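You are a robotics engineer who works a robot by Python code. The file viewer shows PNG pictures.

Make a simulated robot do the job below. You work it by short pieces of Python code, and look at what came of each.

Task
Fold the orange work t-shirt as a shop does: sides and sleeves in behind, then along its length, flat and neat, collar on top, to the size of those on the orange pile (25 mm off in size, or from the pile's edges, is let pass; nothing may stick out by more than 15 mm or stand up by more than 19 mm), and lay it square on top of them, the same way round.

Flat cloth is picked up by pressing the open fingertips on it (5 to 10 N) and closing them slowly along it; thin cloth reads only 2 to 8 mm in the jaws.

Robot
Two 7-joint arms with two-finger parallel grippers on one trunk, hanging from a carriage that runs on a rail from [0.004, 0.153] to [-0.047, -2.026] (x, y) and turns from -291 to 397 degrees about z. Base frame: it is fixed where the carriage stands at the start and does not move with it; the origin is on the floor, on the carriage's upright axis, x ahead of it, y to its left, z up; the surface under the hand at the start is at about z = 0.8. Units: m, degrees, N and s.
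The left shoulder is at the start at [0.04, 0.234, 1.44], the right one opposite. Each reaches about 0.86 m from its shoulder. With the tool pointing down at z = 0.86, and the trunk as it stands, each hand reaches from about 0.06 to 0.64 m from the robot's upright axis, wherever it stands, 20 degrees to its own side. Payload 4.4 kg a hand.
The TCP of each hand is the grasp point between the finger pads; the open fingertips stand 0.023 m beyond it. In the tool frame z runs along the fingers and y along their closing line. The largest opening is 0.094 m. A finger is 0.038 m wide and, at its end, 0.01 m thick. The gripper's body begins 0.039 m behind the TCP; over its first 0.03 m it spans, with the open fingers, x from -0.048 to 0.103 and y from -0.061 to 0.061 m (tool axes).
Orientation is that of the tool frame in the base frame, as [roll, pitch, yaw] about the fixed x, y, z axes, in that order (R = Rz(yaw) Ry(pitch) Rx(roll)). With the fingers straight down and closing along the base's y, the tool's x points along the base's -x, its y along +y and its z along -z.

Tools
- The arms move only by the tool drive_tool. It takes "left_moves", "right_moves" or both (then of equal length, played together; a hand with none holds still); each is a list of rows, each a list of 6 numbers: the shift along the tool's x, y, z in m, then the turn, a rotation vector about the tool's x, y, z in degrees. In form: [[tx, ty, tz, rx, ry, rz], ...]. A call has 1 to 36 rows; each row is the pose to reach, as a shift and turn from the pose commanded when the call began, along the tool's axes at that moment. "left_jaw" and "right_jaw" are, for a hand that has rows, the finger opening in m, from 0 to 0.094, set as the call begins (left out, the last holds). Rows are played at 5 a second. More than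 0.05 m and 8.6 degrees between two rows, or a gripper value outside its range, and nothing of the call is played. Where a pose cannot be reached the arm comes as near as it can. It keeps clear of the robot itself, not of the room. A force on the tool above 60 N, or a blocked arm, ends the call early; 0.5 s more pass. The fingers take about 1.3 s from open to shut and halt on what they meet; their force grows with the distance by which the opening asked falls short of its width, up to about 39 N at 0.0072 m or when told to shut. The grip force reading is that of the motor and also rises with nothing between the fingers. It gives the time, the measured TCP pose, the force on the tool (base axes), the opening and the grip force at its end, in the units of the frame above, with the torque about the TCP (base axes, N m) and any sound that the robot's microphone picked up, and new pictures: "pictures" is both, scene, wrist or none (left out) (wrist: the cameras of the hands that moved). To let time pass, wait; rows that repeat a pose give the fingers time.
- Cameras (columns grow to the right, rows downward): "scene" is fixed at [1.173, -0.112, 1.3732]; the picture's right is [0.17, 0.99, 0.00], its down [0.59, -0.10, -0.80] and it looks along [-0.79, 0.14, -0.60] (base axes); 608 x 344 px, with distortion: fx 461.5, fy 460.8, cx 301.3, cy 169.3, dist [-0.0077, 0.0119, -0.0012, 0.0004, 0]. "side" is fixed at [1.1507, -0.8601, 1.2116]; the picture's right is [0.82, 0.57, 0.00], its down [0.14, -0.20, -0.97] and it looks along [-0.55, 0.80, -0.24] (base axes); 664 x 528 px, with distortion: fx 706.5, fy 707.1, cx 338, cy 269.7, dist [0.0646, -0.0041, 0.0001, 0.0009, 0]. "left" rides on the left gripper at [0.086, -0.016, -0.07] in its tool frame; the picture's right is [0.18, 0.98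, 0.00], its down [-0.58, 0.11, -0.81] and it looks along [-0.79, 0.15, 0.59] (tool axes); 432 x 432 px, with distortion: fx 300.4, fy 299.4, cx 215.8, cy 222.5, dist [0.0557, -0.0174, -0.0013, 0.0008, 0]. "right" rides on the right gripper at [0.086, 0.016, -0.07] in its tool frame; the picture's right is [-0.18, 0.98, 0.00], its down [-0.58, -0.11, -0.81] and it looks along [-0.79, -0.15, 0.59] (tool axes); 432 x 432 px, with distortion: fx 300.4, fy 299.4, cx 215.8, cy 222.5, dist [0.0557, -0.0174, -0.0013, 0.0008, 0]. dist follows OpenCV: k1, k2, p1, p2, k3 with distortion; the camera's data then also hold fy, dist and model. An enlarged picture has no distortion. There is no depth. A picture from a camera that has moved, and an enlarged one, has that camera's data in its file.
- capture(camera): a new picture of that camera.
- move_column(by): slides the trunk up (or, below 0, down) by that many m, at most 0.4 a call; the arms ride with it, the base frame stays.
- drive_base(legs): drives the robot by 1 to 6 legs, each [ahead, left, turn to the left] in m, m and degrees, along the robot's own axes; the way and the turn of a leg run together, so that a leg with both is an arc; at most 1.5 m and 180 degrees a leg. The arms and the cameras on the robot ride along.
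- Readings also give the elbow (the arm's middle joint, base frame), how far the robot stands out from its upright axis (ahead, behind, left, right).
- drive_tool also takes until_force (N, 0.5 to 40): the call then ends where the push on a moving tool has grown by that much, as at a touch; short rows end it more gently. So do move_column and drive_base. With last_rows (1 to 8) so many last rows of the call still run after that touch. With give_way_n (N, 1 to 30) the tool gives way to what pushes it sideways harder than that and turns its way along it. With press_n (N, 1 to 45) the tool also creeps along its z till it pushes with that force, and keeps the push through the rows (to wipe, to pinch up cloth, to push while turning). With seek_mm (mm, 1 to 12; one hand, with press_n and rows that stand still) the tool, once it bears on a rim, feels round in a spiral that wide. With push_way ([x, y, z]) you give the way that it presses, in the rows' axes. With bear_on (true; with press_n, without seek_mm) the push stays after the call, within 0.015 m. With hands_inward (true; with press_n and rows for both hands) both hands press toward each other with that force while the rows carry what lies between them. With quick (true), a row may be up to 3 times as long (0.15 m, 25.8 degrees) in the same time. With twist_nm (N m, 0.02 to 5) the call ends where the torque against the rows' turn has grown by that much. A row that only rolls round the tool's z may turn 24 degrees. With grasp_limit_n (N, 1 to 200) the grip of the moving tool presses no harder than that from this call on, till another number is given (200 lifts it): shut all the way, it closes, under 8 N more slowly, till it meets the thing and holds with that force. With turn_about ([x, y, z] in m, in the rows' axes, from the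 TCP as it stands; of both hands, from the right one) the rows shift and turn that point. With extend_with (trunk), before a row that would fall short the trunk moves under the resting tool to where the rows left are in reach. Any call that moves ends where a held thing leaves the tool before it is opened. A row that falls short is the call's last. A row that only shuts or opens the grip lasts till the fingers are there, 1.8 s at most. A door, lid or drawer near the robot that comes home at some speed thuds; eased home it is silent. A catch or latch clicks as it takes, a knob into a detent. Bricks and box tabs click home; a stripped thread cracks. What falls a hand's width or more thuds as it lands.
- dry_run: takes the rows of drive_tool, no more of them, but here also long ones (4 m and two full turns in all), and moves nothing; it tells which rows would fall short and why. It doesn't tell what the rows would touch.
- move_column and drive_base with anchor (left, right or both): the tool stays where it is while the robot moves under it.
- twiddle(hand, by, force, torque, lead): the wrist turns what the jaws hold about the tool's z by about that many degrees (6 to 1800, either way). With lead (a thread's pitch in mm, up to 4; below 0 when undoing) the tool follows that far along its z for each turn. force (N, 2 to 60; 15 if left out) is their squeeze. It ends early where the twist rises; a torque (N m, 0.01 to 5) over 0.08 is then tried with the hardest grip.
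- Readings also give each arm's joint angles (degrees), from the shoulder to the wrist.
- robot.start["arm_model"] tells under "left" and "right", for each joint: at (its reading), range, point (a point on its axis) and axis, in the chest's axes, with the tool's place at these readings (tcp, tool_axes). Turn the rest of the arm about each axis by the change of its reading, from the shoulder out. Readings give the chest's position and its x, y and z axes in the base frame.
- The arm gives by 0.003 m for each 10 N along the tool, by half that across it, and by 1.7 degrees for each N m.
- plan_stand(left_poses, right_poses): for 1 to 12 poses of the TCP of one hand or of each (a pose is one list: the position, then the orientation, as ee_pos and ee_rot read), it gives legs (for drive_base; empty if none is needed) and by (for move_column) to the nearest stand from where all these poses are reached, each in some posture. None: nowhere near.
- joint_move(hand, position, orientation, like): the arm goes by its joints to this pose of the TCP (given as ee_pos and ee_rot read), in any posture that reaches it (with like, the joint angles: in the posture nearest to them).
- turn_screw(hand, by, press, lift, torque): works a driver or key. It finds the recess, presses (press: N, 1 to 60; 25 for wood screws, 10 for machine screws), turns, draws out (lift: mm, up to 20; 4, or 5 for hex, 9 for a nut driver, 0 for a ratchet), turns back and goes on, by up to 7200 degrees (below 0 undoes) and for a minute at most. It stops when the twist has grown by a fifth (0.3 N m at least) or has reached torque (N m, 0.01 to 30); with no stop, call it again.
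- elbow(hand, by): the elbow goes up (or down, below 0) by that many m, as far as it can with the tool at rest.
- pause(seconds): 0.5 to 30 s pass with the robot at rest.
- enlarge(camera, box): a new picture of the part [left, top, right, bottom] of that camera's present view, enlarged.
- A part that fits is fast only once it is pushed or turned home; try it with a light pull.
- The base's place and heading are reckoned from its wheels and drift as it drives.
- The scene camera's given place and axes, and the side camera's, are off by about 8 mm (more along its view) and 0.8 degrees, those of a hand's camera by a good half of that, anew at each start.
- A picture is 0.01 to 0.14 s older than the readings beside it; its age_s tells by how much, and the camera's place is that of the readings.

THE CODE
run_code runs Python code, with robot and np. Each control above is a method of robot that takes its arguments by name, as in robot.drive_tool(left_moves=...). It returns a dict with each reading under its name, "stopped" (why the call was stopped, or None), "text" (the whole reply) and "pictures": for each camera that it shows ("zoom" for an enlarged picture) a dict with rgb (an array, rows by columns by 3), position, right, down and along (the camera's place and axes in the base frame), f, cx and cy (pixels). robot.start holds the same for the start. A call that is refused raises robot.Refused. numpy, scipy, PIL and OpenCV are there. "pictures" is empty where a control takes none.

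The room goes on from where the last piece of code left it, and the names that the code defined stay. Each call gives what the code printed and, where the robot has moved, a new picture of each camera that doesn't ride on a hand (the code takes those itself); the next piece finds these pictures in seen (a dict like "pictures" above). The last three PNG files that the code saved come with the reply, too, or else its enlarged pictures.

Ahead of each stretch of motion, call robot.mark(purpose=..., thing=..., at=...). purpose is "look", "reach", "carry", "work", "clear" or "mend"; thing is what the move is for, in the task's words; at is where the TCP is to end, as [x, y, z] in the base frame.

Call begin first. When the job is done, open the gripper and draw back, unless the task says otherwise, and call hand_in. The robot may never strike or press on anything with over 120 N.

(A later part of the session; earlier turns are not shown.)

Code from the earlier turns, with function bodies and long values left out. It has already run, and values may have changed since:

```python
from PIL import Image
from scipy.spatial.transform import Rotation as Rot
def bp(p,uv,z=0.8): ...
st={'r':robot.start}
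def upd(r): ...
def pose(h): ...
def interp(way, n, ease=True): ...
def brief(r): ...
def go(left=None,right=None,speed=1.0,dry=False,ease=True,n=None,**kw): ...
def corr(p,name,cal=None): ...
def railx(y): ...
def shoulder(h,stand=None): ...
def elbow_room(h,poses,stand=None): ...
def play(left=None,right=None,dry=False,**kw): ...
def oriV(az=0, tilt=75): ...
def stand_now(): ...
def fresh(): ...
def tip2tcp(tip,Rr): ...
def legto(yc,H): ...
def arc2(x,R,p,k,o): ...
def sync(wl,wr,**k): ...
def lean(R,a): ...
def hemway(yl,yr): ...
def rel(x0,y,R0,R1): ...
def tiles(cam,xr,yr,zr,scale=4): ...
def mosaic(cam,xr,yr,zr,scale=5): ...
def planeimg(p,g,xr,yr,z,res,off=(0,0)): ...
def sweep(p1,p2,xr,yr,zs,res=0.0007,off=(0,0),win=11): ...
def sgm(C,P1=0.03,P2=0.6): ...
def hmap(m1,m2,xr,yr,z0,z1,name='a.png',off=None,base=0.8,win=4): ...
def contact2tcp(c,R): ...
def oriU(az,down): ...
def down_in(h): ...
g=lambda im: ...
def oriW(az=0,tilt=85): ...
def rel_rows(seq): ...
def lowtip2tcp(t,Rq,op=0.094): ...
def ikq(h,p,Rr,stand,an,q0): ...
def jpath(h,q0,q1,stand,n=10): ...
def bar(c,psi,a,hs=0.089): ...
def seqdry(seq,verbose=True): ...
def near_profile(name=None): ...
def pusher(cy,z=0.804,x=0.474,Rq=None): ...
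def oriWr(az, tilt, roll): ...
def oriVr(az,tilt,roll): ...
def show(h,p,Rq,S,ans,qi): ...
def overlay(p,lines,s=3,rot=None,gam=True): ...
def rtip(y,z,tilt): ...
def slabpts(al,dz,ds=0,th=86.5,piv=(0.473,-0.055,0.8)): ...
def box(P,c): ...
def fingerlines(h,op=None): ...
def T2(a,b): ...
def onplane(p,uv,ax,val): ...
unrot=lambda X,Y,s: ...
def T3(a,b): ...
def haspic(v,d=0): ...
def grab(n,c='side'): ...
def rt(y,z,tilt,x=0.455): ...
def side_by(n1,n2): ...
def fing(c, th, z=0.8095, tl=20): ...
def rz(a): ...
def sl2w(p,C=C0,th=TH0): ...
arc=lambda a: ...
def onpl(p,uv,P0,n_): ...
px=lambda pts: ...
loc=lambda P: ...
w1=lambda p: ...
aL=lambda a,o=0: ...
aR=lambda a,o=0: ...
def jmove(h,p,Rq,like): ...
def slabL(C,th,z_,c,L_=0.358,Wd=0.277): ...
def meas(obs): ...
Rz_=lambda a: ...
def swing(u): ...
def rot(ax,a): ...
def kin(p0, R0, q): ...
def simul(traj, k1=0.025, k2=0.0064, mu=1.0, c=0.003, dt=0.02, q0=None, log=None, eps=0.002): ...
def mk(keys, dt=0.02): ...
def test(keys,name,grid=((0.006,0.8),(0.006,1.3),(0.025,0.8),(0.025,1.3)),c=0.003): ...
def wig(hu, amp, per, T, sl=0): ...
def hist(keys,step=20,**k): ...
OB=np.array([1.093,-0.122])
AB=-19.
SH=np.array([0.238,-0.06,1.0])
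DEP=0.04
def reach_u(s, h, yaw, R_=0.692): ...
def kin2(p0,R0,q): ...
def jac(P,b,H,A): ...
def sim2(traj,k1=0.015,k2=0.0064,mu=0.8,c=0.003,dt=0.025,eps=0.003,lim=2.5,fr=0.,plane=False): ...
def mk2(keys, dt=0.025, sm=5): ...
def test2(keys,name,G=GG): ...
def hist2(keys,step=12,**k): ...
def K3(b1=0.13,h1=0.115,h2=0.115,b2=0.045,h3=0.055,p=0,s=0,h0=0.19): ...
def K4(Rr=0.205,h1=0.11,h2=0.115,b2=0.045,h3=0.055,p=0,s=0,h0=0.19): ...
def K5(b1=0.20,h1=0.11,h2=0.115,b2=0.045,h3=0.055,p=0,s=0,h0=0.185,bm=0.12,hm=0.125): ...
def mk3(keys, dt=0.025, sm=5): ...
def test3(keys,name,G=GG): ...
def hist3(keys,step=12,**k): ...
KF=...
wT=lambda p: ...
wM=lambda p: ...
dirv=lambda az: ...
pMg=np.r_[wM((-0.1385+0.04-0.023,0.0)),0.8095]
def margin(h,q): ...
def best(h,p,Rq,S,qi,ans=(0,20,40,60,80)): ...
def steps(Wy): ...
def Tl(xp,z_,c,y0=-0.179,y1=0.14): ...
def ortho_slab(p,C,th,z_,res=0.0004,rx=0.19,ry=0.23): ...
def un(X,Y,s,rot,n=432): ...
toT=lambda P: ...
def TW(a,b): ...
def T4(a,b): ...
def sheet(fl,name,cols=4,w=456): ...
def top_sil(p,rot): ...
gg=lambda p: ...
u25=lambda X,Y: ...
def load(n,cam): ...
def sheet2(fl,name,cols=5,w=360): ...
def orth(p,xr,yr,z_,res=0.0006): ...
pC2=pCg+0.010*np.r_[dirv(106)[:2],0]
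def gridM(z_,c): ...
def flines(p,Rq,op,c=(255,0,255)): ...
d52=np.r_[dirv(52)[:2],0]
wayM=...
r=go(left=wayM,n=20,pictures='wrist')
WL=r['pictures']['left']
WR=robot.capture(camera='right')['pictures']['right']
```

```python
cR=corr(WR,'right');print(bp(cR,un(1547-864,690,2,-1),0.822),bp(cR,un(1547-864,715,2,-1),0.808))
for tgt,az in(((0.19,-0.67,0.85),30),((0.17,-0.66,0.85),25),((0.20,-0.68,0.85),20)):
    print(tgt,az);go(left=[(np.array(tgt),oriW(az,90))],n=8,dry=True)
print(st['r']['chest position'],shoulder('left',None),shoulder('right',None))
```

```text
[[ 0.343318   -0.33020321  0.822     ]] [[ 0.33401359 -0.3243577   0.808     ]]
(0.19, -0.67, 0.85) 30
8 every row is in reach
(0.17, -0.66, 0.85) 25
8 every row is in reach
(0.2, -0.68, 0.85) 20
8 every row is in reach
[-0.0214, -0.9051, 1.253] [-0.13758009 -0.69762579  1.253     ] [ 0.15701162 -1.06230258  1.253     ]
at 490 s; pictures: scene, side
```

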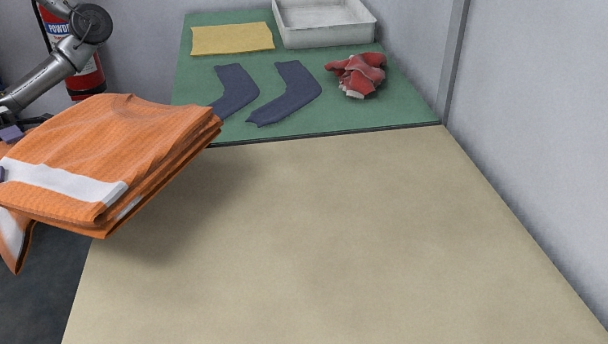

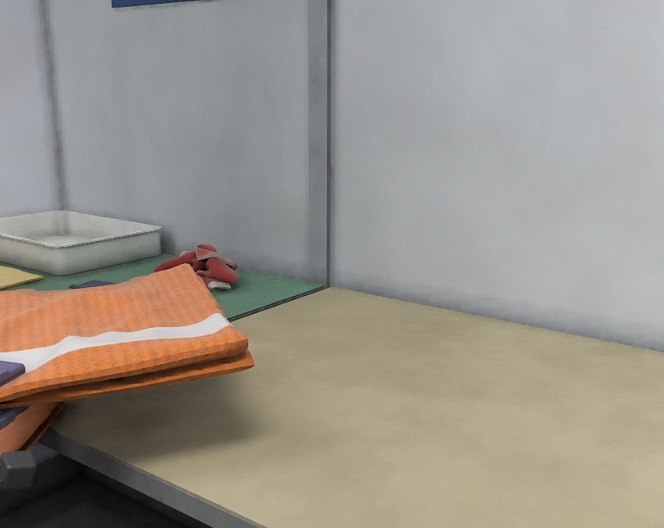

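```python
robot.mark(purpose='carry',thing='second shirt of the orange pile',at=[0.19,-0.67,0.85])
r=go(left=[(np.array([0.19,-0.67,0.85]),oriW(30,90))],n=8,pictures='wrist')
WL=r['pictures']['left'];WR=robot.capture(camera='right')['pictures']['right']
Image.fromarray(np.hstack([overlay(WL,[],2,1),overlay(WR,[],2,-1)])).save('c.png');print(r['left_torque'])
```

```text
stopped: None t 491.8
left [0.1901, -0.6695, 0.8497] [89.8, 0.0, 119.9] F [1.7, -1.4, 0.8] open 0.0192 grip 38.7 q [31.6, 27.3, -109.6, 111.1, -67.3, -94.2, 13.6] elb [-0.095, -0.476, 0.954]
right [0.4985, -0.5031, 0.9198] [-86.9, 0.0, 16.0] F [1.3, 1.2, 0.2] open 0.0268 grip 39.1 q [70.4, 14.9, -120.4, 52.5, 59.8, 48.9, -63.0] elb [0.468, -0.902, 1.116]
base [-0.0206, -0.9044, 39.1] chest [-0.0215, -0.9052, 1.2543]
[0.29, 0.27, 0.04]
at 492 s; pictures: scene, side, c.png
```

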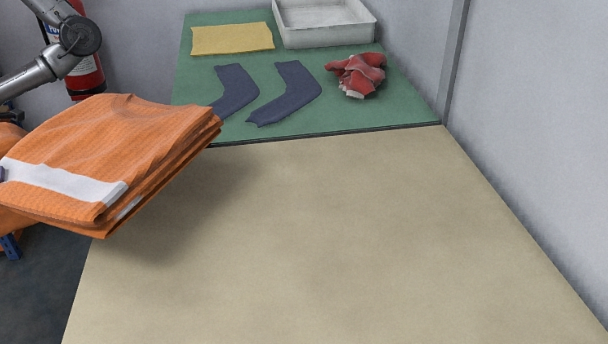

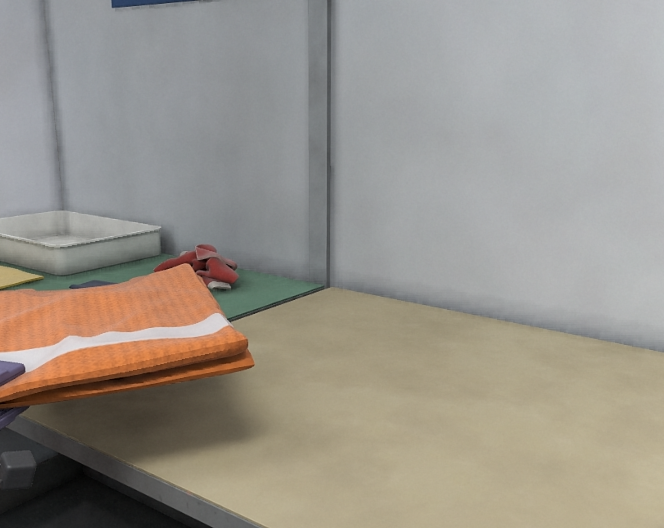

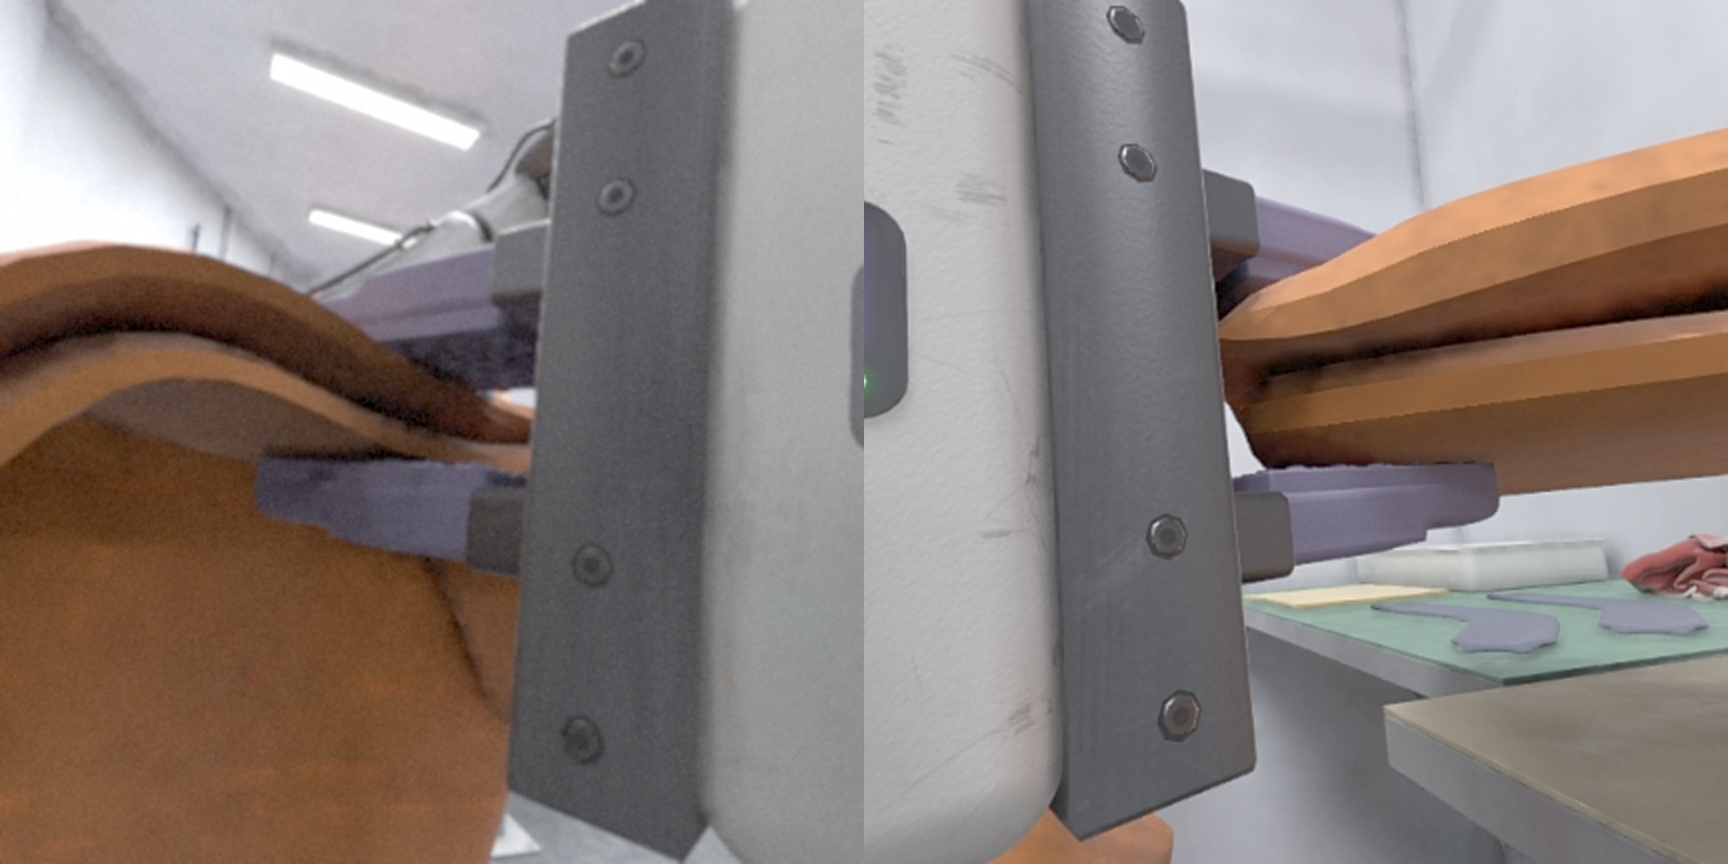

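```python
pC4=np.r_[pC2[:2],0.8155]
robot.mark(purpose='carry',thing='top shirt of the orange pile with the folded t-shirt',at=[float(v) for v in pC4])
go(right=[(pC4+[0,0,0.02],oriV(106,91)),(pC4,oriV(106,90.5))],n=12,dry=True)
r=go(right=[(pC4+[0,0,0.02],oriV(106,91)),(pC4,oriV(106,90.5))],n=12,pictures='wrist');print(r['right_torque'])
WR=r['pictures']['right']
Image.fromarray(overlay(WR,[],2,-1)).save('c.png')
```

```text
12 right hand would fall short: row 10, 11, 12 (row 10: the arm is stretched; short by 0.006 m and 0.0 degrees; the last pose is in reach with the trunk moved by -0.15 m; with extend_with the robot looks for a place from which the rows are in reach)
stopped: None t 494.8
left [0.1902, -0.6697, 0.8494] [90.0, 0.0, 119.9] F [2.4, -1.4, 1.2] open 0.0192 grip 38.9 q [31.6, 27.3, -109.6, 111.3, -67.2, -94.2, 13.4] elb [-0.095, -0.476, 0.953]
right [0.4991, -0.5008, 0.8337] [-89.0, 0.1, 16.1] F [1.5, 0.6, 0.8] open 0.0268 grip 38.5 q [54.2, -3.8, -123.0, 5.5, 49.7, 65.0, -43.7] elb [0.352, -0.839, 1.022]
base [-0.0206, -0.9044, 39.1] chest [-0.0213, -0.9052, 1.2535]
[-0.72, 0.02, 0.39]
at 495 s; pictures: scene, side, c.png
```

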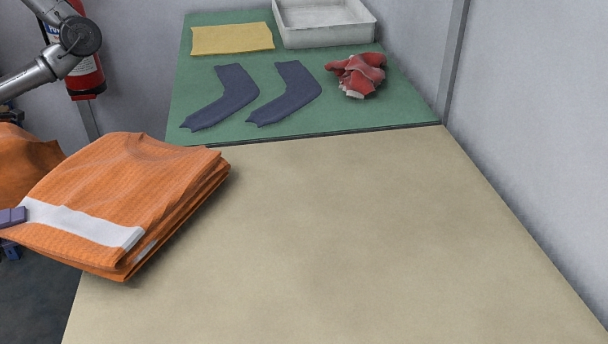

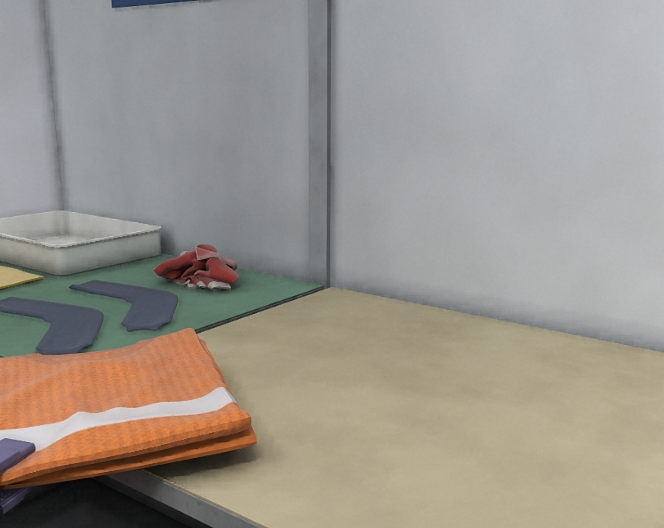

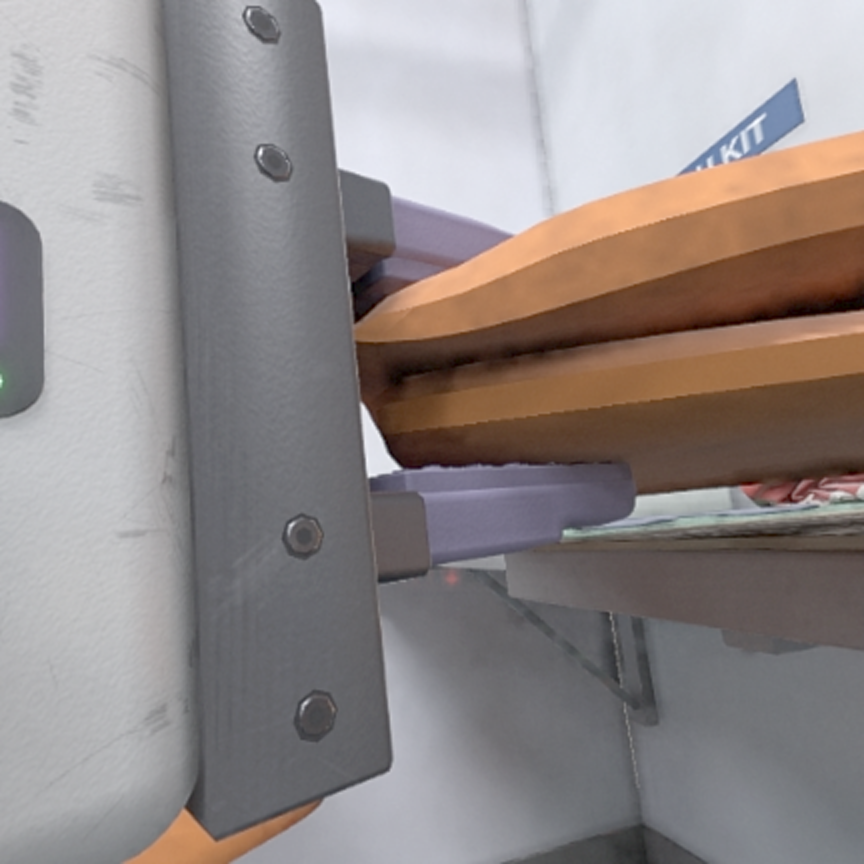

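```python
robot.mark(purpose='carry',thing='top shirt of the orange pile with the folded t-shirt',at=[float(v) for v in pC4])
r=upd(robot.move_column(by=-0.019));brief(r);print(r['right_torque'])
WR=robot.capture(camera='right')['pictures']['right']
Image.fromarray(overlay(WR,[],2,-1)).save('c.png')
```

```text
stopped: None t 495.9
left [0.1902, -0.6685, 0.8309] [89.9, 0.0, 119.9] F [2.6, -0.8, 1.6] open 0.0192 grip 39.1 q [31.9, 27.3, -109.9, 111.3, -67.0, -94.3, 13.6] elb [-0.0939, -0.475, 0.936]
right [0.4979, -0.5002, 0.8146] [-89.0, 0.2, 16.2] F [1.1, 0.3, 0.9] open 0.0268 grip 39.1 q [54.1, -3.9, -124.2, 5.4, 50.9, 65.0, -43.8] elb [0.351, -0.839, 1.003]
base [-0.0206, -0.9044, 39.1] chest [-0.0213, -0.9049, 1.2351]
[-0.81, 0.02, 0.35]
at 496 s; pictures: scene, side, c.png
```

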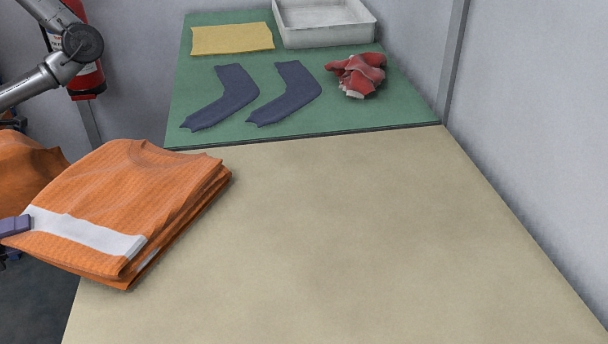

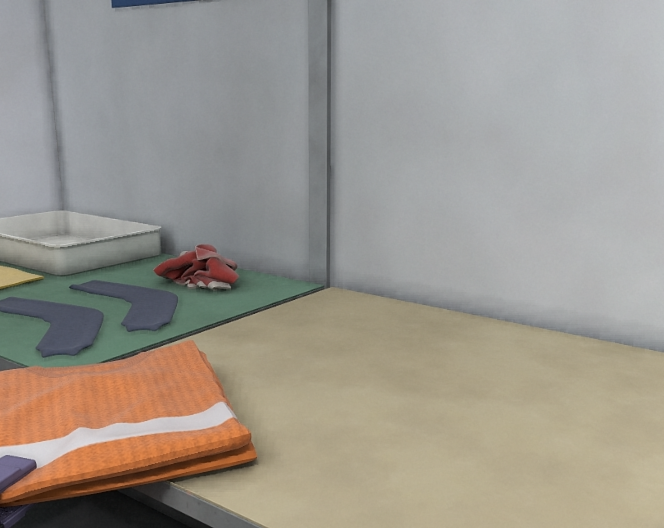

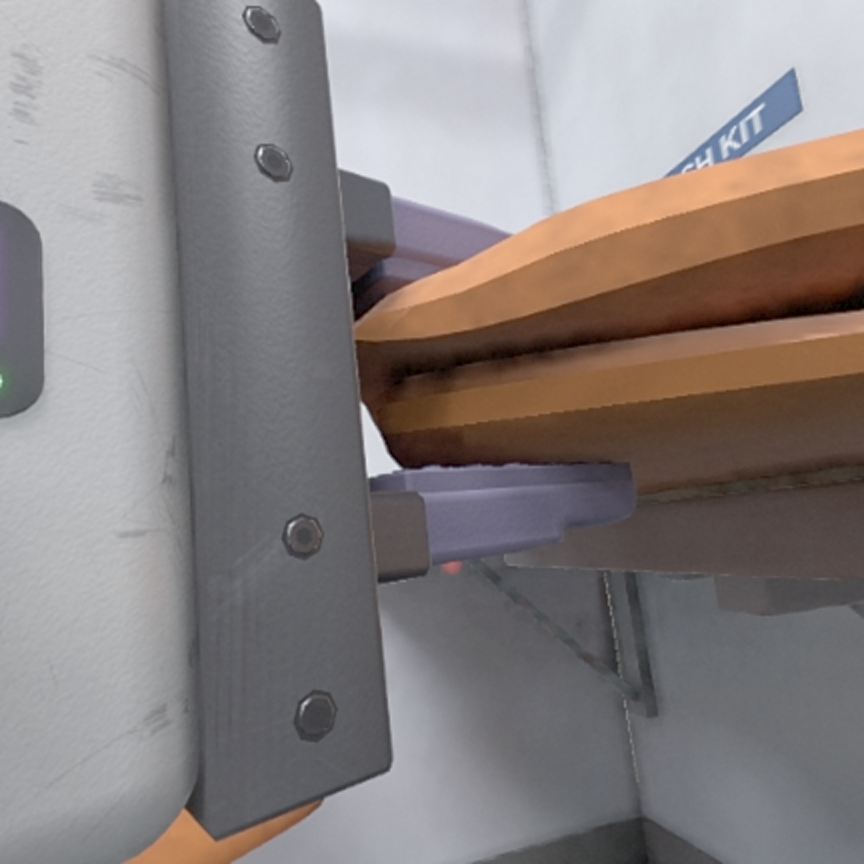

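```python
for h in('left','right'):
    print([(j['range']) for j in robot.start['arm_model'][h]['joints']] if 'joints' in robot.start['arm_model'][h] else robot.start['arm_model'][h])
pR,RR=pose('right');d106=np.r_[dirv(106)[:2],0]
wayR=[(pR+[0,0,0.008]-0.01*d106,oriV(106,91)),(pR-0.09*d106+[0,0,0.02],oriV(106,90)),(np.array([0.48,-0.70,0.95]),oriV(100,85)),(np.array([0.37,-0.80,1.08]),oriV(90,80))]
go(right=wayR,n=16,dry=True)
```

```text
{'at': [20.3, -6.88, 10.35, 96.24, -10.96, -114.87, -12.09], 'range': [[-66.0, 170.0], [-23.0, 147.0], [-147.0, 147.0], [2.0, 144.0], [-164.0, 164.0], [-115.0, 115.0], [-172.0, 172.0]], 'point': [[0.04, 0.1614, 0.0], [0.04, 0.2344, 0.0], [0.0787, 0.2209, -0.1046], [0.1981, 0.1951, -0.3387], [0.3044, 0.2118, -0.3227], [0.5007, 0.2539, -0.2297], [0.5007, 0.2539, -0.2847]], 'axis': [[0.0, -1.0, 0.0], [0.9379, 0.0, 0.3469], [-0.3444, 0.1197, 0.9311], [0.1276, -0.9767, 0.1728], [-0.8872, -0.1903, -0.4204], [0.2096, -0.9778, 0.0002], [0.0001, 0.0003, 1.0]], 'slides': [False, False, False, False, False, False, False], 'tcp': [0.5007, 0.2539, -0.3917], 'tool_axes': [[-1.0, -0.0001, 0.0001], [-0.0001, 1.0, -0.0003], [-0.0001, -0.0003, -1.0]]}
{'at': [36.83, 27.48, -42.76, 84.02, 43.04, -96.6, 33.69], 'range': [[-66.0, 170.0], [-23.0, 147.0], [-147.0, 147.0], [2.0, 144.0], [-164.0, 164.0], [-115.0, 115.0], [-172.0, 172.0]], 'point': [[0.04, -0.1614, 0.0], [0.04, -0.2343, 0.0], [0.0997, -0.2862, -0.0798], [0.2634, -0.3883, -0.26], [0.3635, -0.3472, -0.2708], [0.5465, -0.2253, -0.2455], [0.5465, -0.2253, -0.3005]], 'axis': [[0.0, -1.0, 0.0], [-0.8004, 0.0, -0.5994], [0.5318, -0.4614, -0.7101], [0.3403, -0.6514, 0.6782], [0.8266, 0.551, 0.1144], [0.5546, -0.8321, 0.0002], [-0.0004, -0.0005, -1.0]], 'slides': [False, False, False, False, False, False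, False], 'tcp': [0.5464, -0.2254, -0.4075], 'tool_axes': [[-1.0, 0.0001, 0.0004], [0.0001, 1.0, -0.0005], [-0.0004, -0.0005, -1.0]]}
16 right hand would fall short: row 16 (row 16: joint 4 at its end (1 is at the shoulder); short by 0.01 m and 1.0 degrees; the last pose is in reach with the trunk moved by 0.05 m; with extend_with the robot looks for a place from which the rows are in reach)
at 498 s; pictures: scene, side
```

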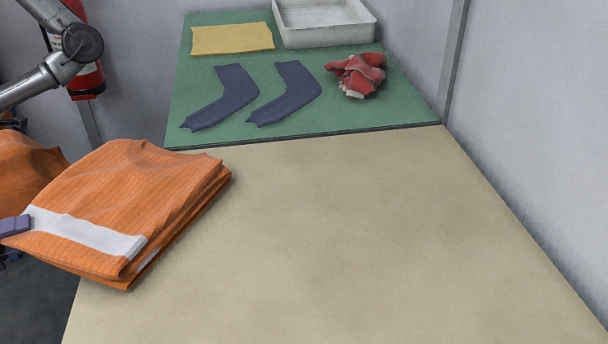

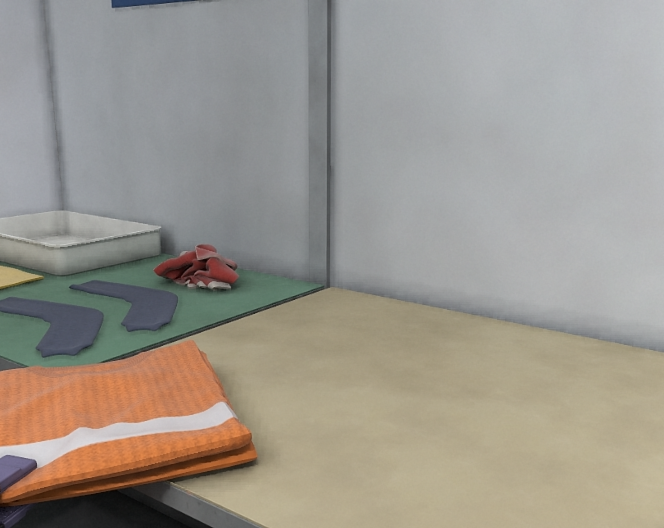

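```python
print(AB,OB,DEP,SH)
def flagR(az,roll,pitch=0): # roll>0: collar (left) side up
    return Rot.from_euler('z',az,degrees=True)*Rot.from_euler('y',-pitch,degrees=True)*Rot.from_euler('x',roll,degrees=True)*oriW(0,90)
print(flagR(0,90).as_matrix().round(2))
def Bpose(u,s,z,roll,yaw=0,pitch=0,dep=0.038):
    Rq=flagR(AB+yaw,roll,pitch);p=np.r_[OB+rz(AB)@[u,s],0.8187+z]
    return (p+Rq.apply([0,0,dep-0.023]),Rq)
S0=stand_now();print(S0)
SF=(-0.10,-80,1.0)
pA=(np.array([0.625,-0.42,1.14]),flagR(0,45))
seqL=[(S0,(np.array([0.22,-0.65,1.0]),flagR(28,0))),(S0,(np.array([0.30,-0.60,1.12]),flagR(22,10))),(S0,pA)]
for t in(0.2,0.4,0.6,0.8,1.0): seqL.append(((S0[0]+t*(SF[0]-S0[0]),S0[1]+t*(SF[1]-S0[1]),S0[2]),pA))
seqL+=[((SF[0],SF[1],S0[2]),(np.array([0.8,-0.33,1.2]),flagR(-10,90))),(SF,(np.array([0.8,-0.33,1.12]),flagR(-10,90)))]
seqL+=[(SF,Bpose(k[1],k[2],k[3],k[6])) for k in KF]
play(rel_rows(seqL),None,dry=True)
for s_,ps in seqL: print(np.round(s_,2),ps[0].round(3),elbow_room('left',[ps],s_))
```

```text
-19.0 [ 1.093 -0.122] 0.04 [ 0.238 -0.06   1.   ]
[[ 0.  0.  1.]
 [ 0. -1.  0.]
 [ 1.  0.  0.]]
(np.float64(-0.9049), np.float64(38.93182940171089), np.float64(1.2351))
every row is in reach
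[-0.9  38.93  1.24] [ 0.22 -0.65  1.  ] reach max 0.319, elbow y max -0.408, z min 0.869
[-0.9  38.93  1.24] [ 0.3  -0.6   1.12] reach max 0.311, elbow y max -0.364, z min 0.868
[-0.9  38.93  1.24] [ 0.625 -0.42   1.14 ] reach max 0.668, elbow y max -0.449, z min 1.076
[-0.74 15.15  1.24] [ 0.625 -0.42   1.14 ] reach max 0.519, elbow y max -0.225, z min 0.950
[-0.58 -8.64  1.24] [ 0.625 -0.42   1.14 ] reach max 0.417, elbow y max -0.117, z min 0.905
[ -0.42 -32.43   1.24] [ 0.625 -0.42   1.14 ] reach max 0.371, elbow y max -0.093, z min 0.890
[ -0.26 -56.21   1.24] [ 0.625 -0.42   1.14 ] reach max 0.371, elbow y max -0.110, z min 0.890
[ -0.1  -80.     1.24] [ 0.625 -0.42   1.14 ] reach max 0.405, elbow y max -0.120, z min 0.900
[ -0.1  -80.     1.24] [ 0.8  -0.33  1.2 ] reach max 0.454, elbow y max 0.021, z min 0.949
[ -0.1 -80.    1. ] [ 0.8  -0.33  1.12] reach max 0.468, elbow y max 0.019, z min 0.818
[ -0.1 -80.    1. ] [ 1.016 -0.254  1.019] reach max 0.635, elbow y max -0.007, z min 0.860
[ -0.1 -80.    1. ] [ 1.017 -0.249  0.997] reach max 0.636, elbow y max -0.004, z min 0.849
[ -0.1 -80.    1. ] [ 1.039 -0.188  0.977] reach max 0.651, elbow y max 0.013, z min 0.855
[ -0.1 -80.    1. ] [ 1.058 -0.131  0.934] reach max 0.673, elbow y max 0.014, z min 0.863
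[ -0.1 -80.    1. ] [ 1.074 -0.084  0.904] reach max 0.695, elbow y max -0.012, z min 0.898
[ -0.1 -80.    1. ] [ 1.078 -0.074  0.891] reach max 0.701, elbow y max -0.036, z min 0.920
[ -0.1 -80.    1. ] [ 1.065 -0.112  0.863] reach max 0.691, elbow y max -0.013, z min 0.862
at 500 s; pictures: scene, side
```

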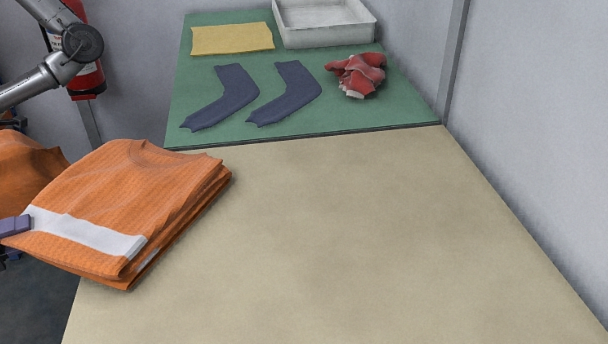

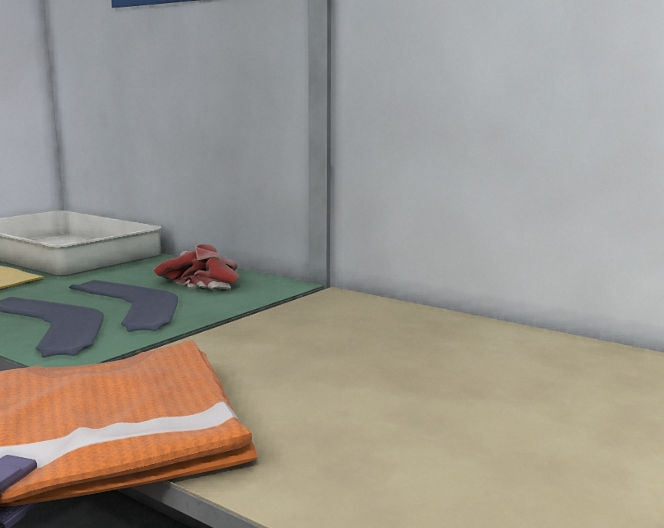

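```python
pR,RR=pose('right')
wayR=[(pR+[0,0,0.008]-0.01*d106,oriV(106,91)),(pR-0.09*d106+[0,0,0.02],oriV(106,90)),(np.array([0.51,-0.68,0.92]),oriV(102,86)),(np.array([0.455,-0.775,1.02]),oriV(95,80))]
wayL=[(np.array([0.20,-0.67,0.90]),flagR(29,0)),(np.array([0.22,-0.66,0.99]),flagR(27,0))]
Rr_=interp([pose('right')]+wayR,14);Ll_=interp([pose('left')]+wayL,14)
Rr_=[pose('right')]*5+Rr_;Ll_=[pose('left')]*5+Ll_
if play(Ll_,Rr_,dry=True):
    robot.mark(purpose='clear',thing='top shirt of the orange pile',at=[0.455,-0.775,1.02])
    r=play(Ll_,Rr_,right_jaw=0.094)
```

```text
every row is in reach
stopped: None t 508.5
left [0.2206, -0.6604, 0.9898] [90.0, -0.1, 116.8] F [1.3, -2.2, 3.2] open 0.0192 grip 39.3 q [42.8, 28.8, -102.5, 135.3, -54.6, -96.1, -6.6] elb [-0.056, -0.435, 0.979]
right [0.456, -0.7772, 1.0179] [-99.3, 0.0, 4.9] F [0.8, 0.9, 4.2] open 0.094 grip 0.1 q [71.6, 69.8, -104.4, 123.8, 82.2, 13.1, -105.4] elb [0.486, -1.235, 1.178]
base [-0.0206, -0.9044, 39.1] chest [-0.0213, -0.9049, 1.2349]
at 509 s; pictures: scene, side
```

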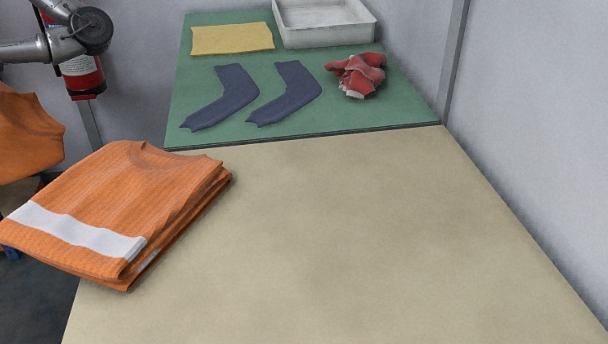

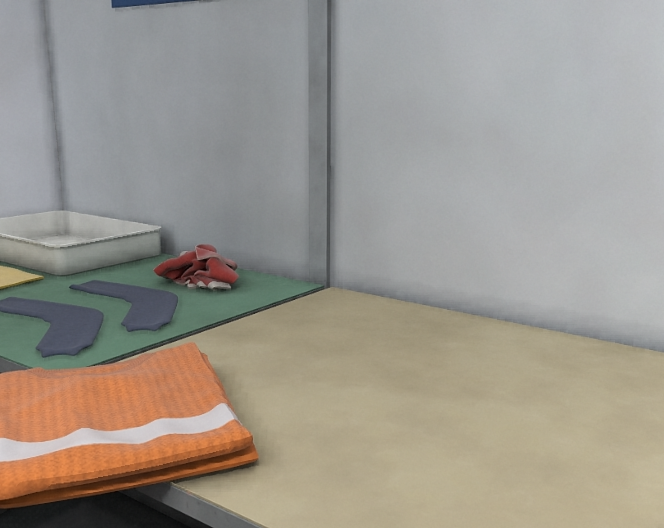

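```python
pA=(np.array([0.62,-0.42,1.21]),flagR(0,90))
robot.mark(purpose='carry',thing='second shirt of the orange pile',at=[float(v) for v in pA[0]])
r=upd(robot.move_column(by=0.115));brief(r)
wayL=[(np.array([0.30,-0.59,1.16]),flagR(22,15)),pA]
Ll_=interp([pose('left')]+wayL,24);print(steps([pose('left')]+Ll_))
if play(Ll_,None,dry=True):
    r=play(Ll_,None,pictures='wrist');print(r['left_torque'])
    WL=r['pictures']['left'];WR=robot.capture(camera='right')['pictures']['right']
    Image.fromarray(np.hstack([overlay(WL,[],2,2),overlay(WR,[],2,-1)])).save('c.png')
```

```text
stopped: None t 510.5
left [0.2194, -0.6611, 1.1038] [90.0, -0.1, 116.8] F [1.6, -1.2, 2.1] open 0.0192 grip 38.8 q [42.9, 28.7, -102.9, 135.3, -54.7, -96.3, -6.4] elb [-0.056, -0.435, 1.094]
right [0.4557, -0.7777, 1.1324] [-99.3, 0.1, 4.9] F [-0.4, 0.6, 4.7] open 0.094 grip 0.1 q [72.0, 69.8, -105.0, 123.8, 82.2, 13.3, -105.4] elb [0.486, -1.234, 1.293]
base [-0.0206, -0.9044, 39.1] chest [-0.0214, -0.905, 1.3498]
(np.float64(0.0248), np.float64(5.27))
every row is in reach
stopped: None t 515.8
left [0.6205, -0.4187, 1.211] [162.3, -89.8, 17.9] F [0.5, -1.8, 2.3] open 0.0192 grip 38.9 q [83.3, 6.3, -105.3, 44.4, -85.7, -15.8, 2.5] elb [0.145, -0.455, 1.298]
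right [0.4555, -0.7774, 1.1328] [-99.3, 0.0, 4.9] F [0.4, -0.2, 4.7] open 0.094 grip 0.0 q [71.9, 69.8, -104.8, 123.9, 82.6, 13.2, -105.8] elb [0.486, -1.235, 1.293]
base [-0.0206, -0.9044, 39.1] chest [-0.0214, -0.9049, 1.3498]
[0.33, 0.71, 0.1]
at 516 s; pictures: scene, side, c.png
```

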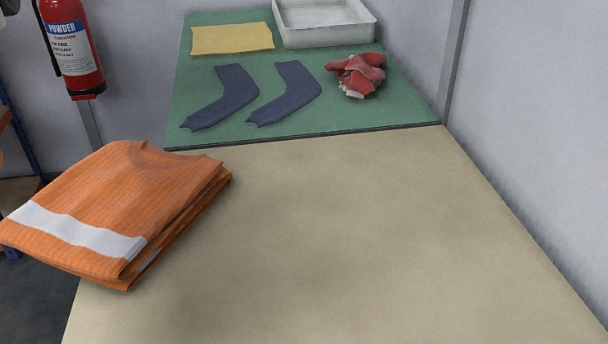

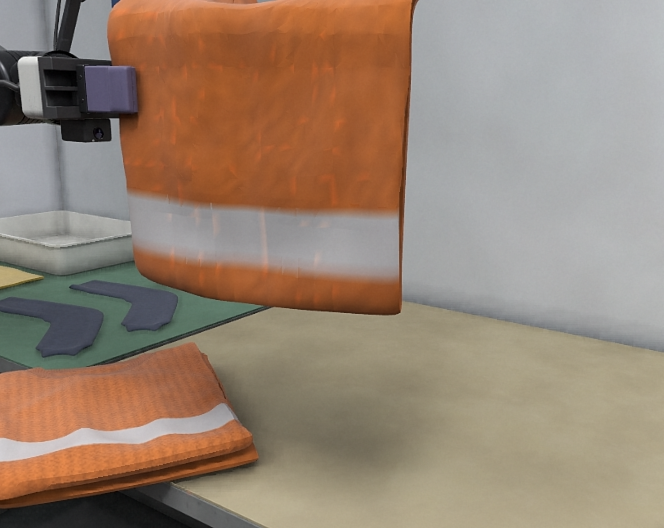

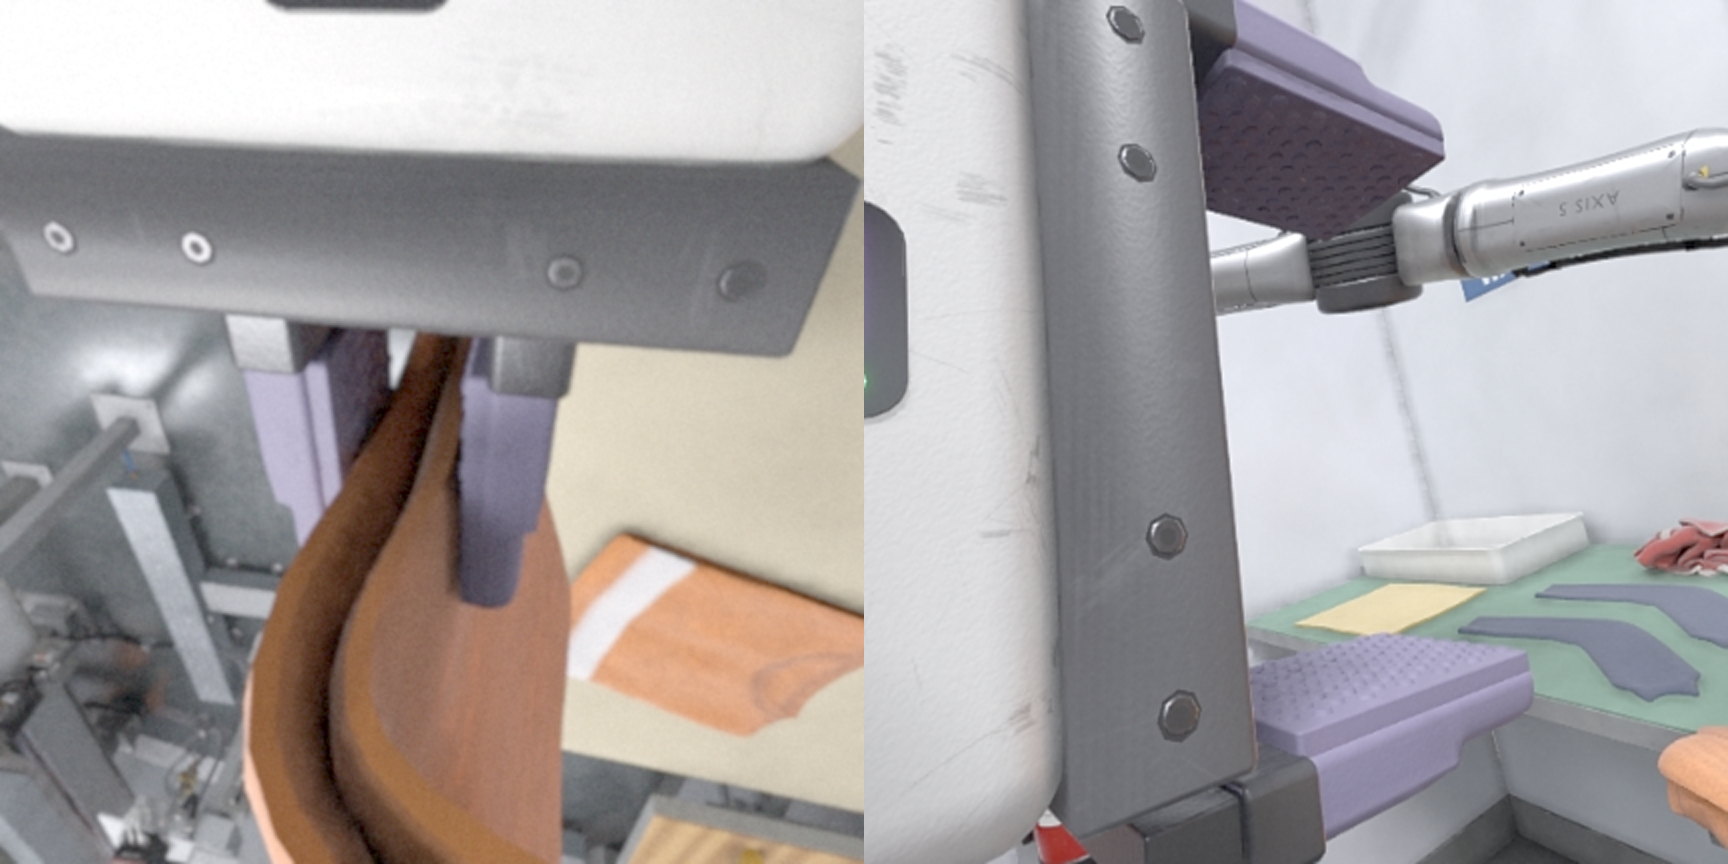

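```python
F=fresh();cs=corr(F['side'],'side');pL,RL=pose('left')
def Mlines(p,Rq,dep=0.038,c=(0,0,255)):
    f=lambda u,s:p+Rq.apply([s,0,u-(dep-0.023)])
    L=[(f(u,-0.179),f(u,0.179),c) for u in(0,0.092,0.185,0.277)]+[(f(0,s),f(0.277,s),c) for s in(-0.179,-0.06,0.06,0.179)];return L
Image.fromarray(overlay(cs,Mlines(pL,RL)+fingerlines('left'),2)).save('a.png')
WL=robot.capture(camera='left')['pictures']['left'];zl=robot.enlarge(camera='left',box=[0,40,170,190])['pictures']['zoom']
CB=OB+rz(AB)@[0.1385,0]
Image.fromarray(overlay(corr(zl,'left'),slabL(CB,AB+90,0.815,(0,0,255)),2,2)).save('b.png')
Image.fromarray(overlay(corr(WL,'left'),slabL(CB,AB+90,0.815,(0,0,255))+Mlines(pL,RL),2,2)).save('c.png')
```

```text
at 516 s; pictures: a.png, b.png, c.png
```

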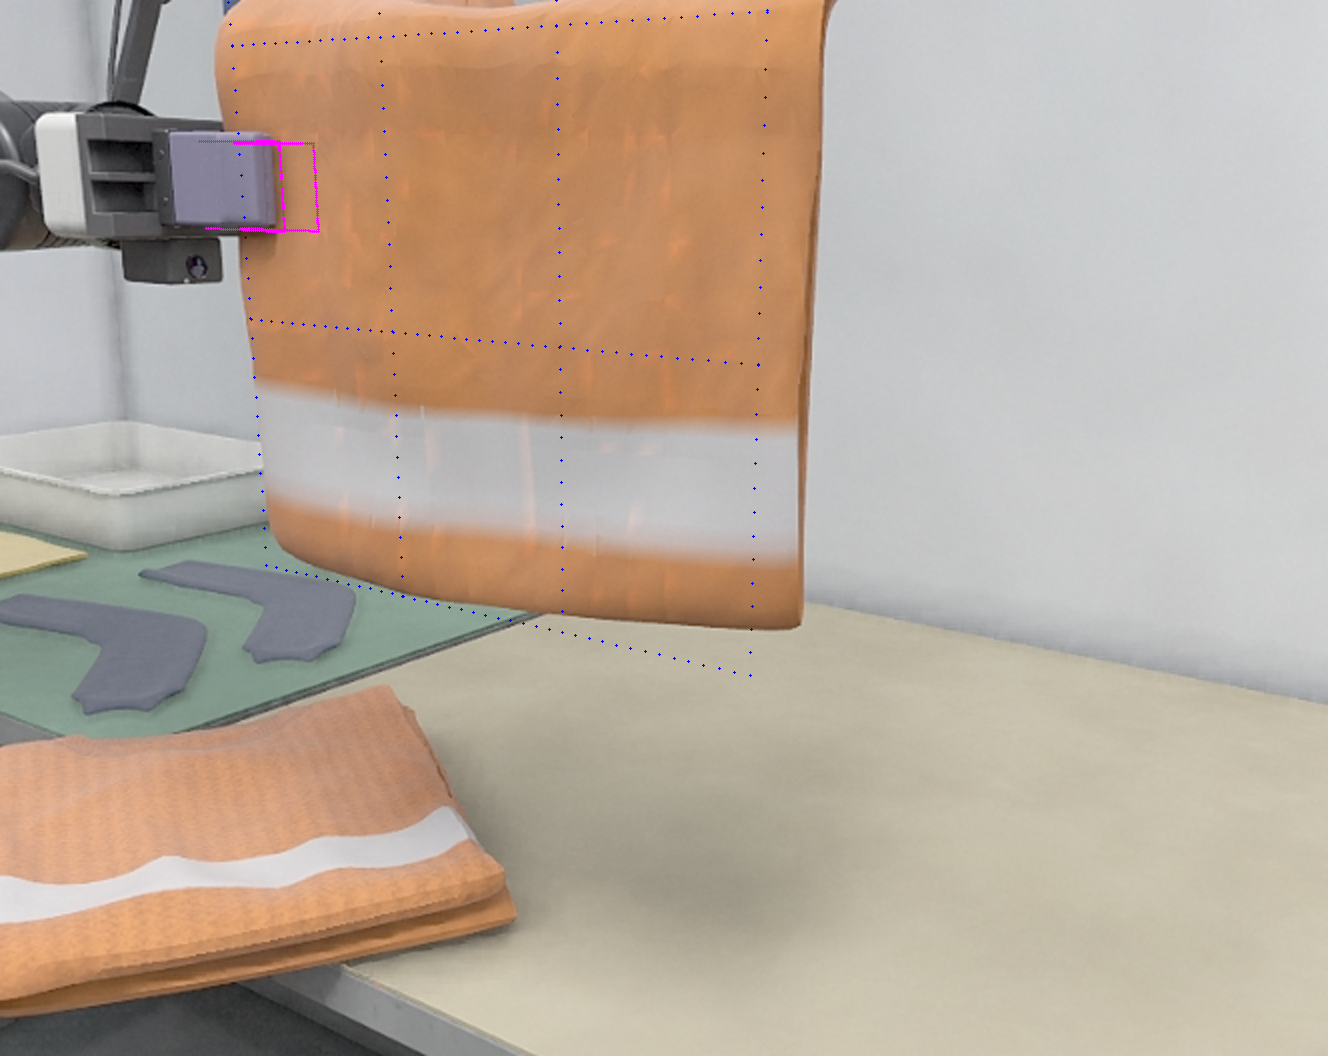

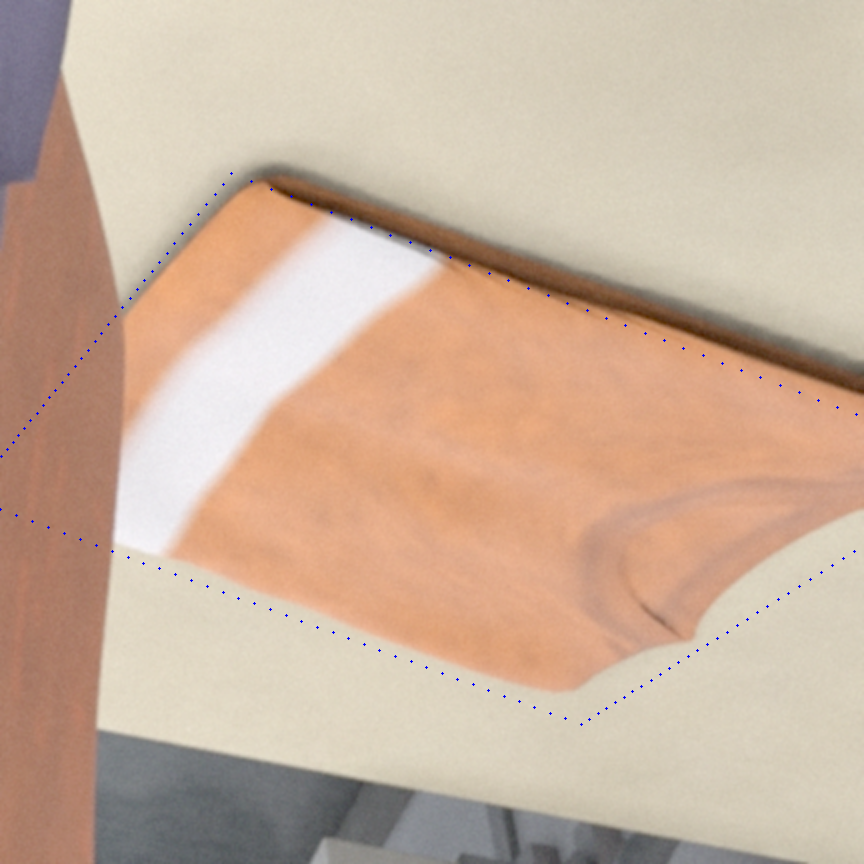

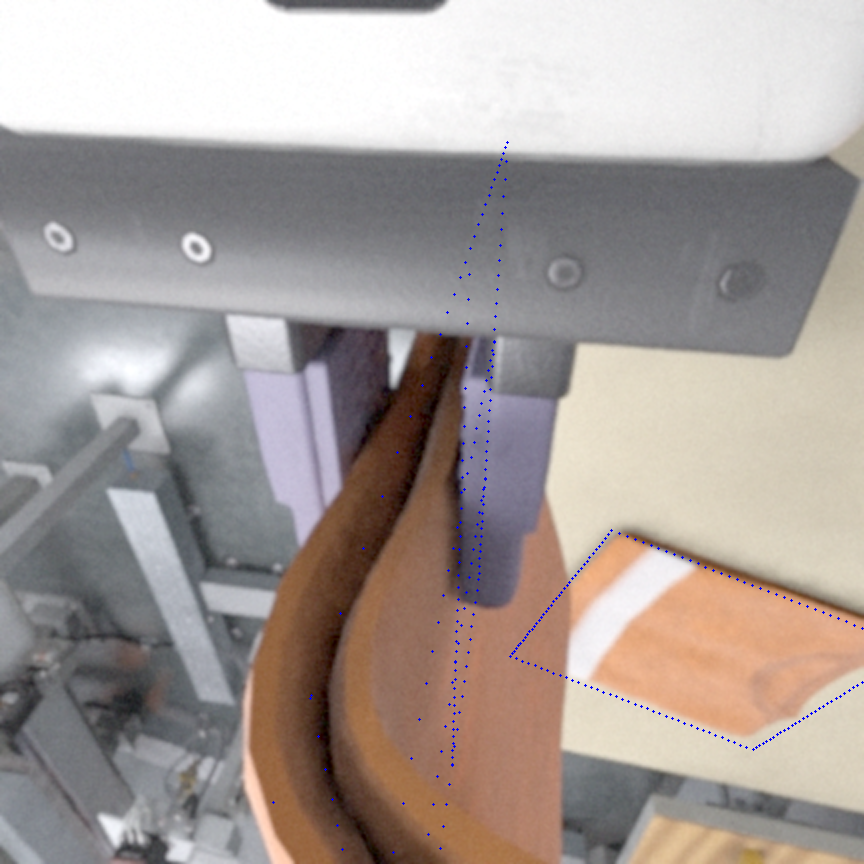

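```python
def legs_via(stands):
    y=st['r']['chest position'][1];h=st['r']['robot x, y, heading'][2];out=[]
    for yc,H in stands:
        d=np.array([railx(yc)-railx(y),yc-y,0]);t=H-h
        l=Rot.from_euler('z',-(h+t/2),degrees=True).apply(d)/np.sinc(t/360);out.append([float(l[0]),float(l[1]),float(t)]);y,h=yc,H
    return out
S0=stand_now();pA=pose('left');SF=(-0.09,-80,1.0)
stands=[(-0.65,20),(-0.42,0),(-0.31,-27),(-0.2,-53),(SF[0],-80)]
seqL=[((a,b,S0[2]),pA) for a,b in stands]
play(rel_rows(seqL),None,dry=True)
for s_,ps in seqL: print(np.round(s_,2),elbow_room('left',[ps],s_))
LG=legs_via([(-0.42,0),(SF[0],-80)]);print(LG)
```

```text
every row is in reach
[-0.65 20.    1.35] reach max 0.534, elbow y max -0.190, z min 1.053
[-0.42  0.    1.35] reach max 0.507, elbow y max -0.103, z min 1.038
[ -0.31 -27.     1.35] reach max 0.462, elbow y max -0.093, z min 1.018
[ -0.2  -53.     1.35] reach max 0.436, elbow y max -0.104, z min 1.009
[ -0.09 -80.     1.35] reach max 0.422, elbow y max -0.112, z min 1.004
[[0.17635892962806848, 0.4620615710296413, -39.1], [-0.22395731339754557, 0.2799524959387736, -80.0]]
at 516 s; pictures: scene, side
```

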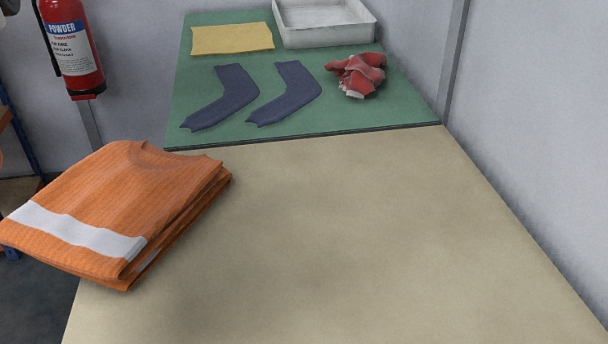

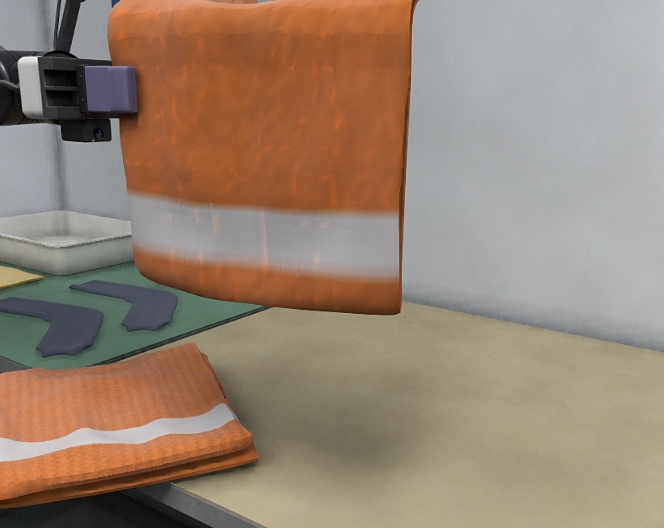

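```python
robot.mark(purpose='carry',thing='second shirt of the orange pile',at=[float(v) for v in pA[0]])
r=upd(robot.drive_base(legs=LG,anchor='left'));brief(r);print(r['text'][:300]);print(r['stands out'])
```

```text
stopped: None t 532.8
left [0.6196, -0.418, 1.2106] [154.9, -89.8, 25.0] F [-2.1, -2.5, 0.3] open 0.0192 grip 38.7 q [89.3, 40.0, -112.1, 110.4, 0.8, -112.9, -67.1] elb [0.556, -0.13, 1.331]
right [0.1912, -0.6829, 1.1329] [-99.3, 0.0, -76.7] F [0.4, -0.2, 4.8] open 0.094 grip 0.1 q [72.1, 70.0, -104.6, 124.2, 83.1, 12.8, -106.0] elb [-0.257, -0.78, 1.291]
base [-0.005, -0.232, -42.6] chest [-0.0049, -0.23, 1.3467]
time_s: 532.8
left_ee_pos: [0.6196, -0.418, 1.2106]
left_ee_rot: [154.9, -89.8, 25.0]
left_ft_force: [-2.1, -2.5, 0.3]
left_torque: [-0.14, 0.2, 0.09]
left_opening: 0.0192
left_grasp_force: 38.7
left_joint angles: [89.3, 40.0, -112.1, 110.4, 0.8, -112.9, -67.1]
left_elbow: [0.556, -0.13, 1.331]
righ
[0.62, 0.09, 0.53, 0.65]
at 533 s; pictures: scene, side
```

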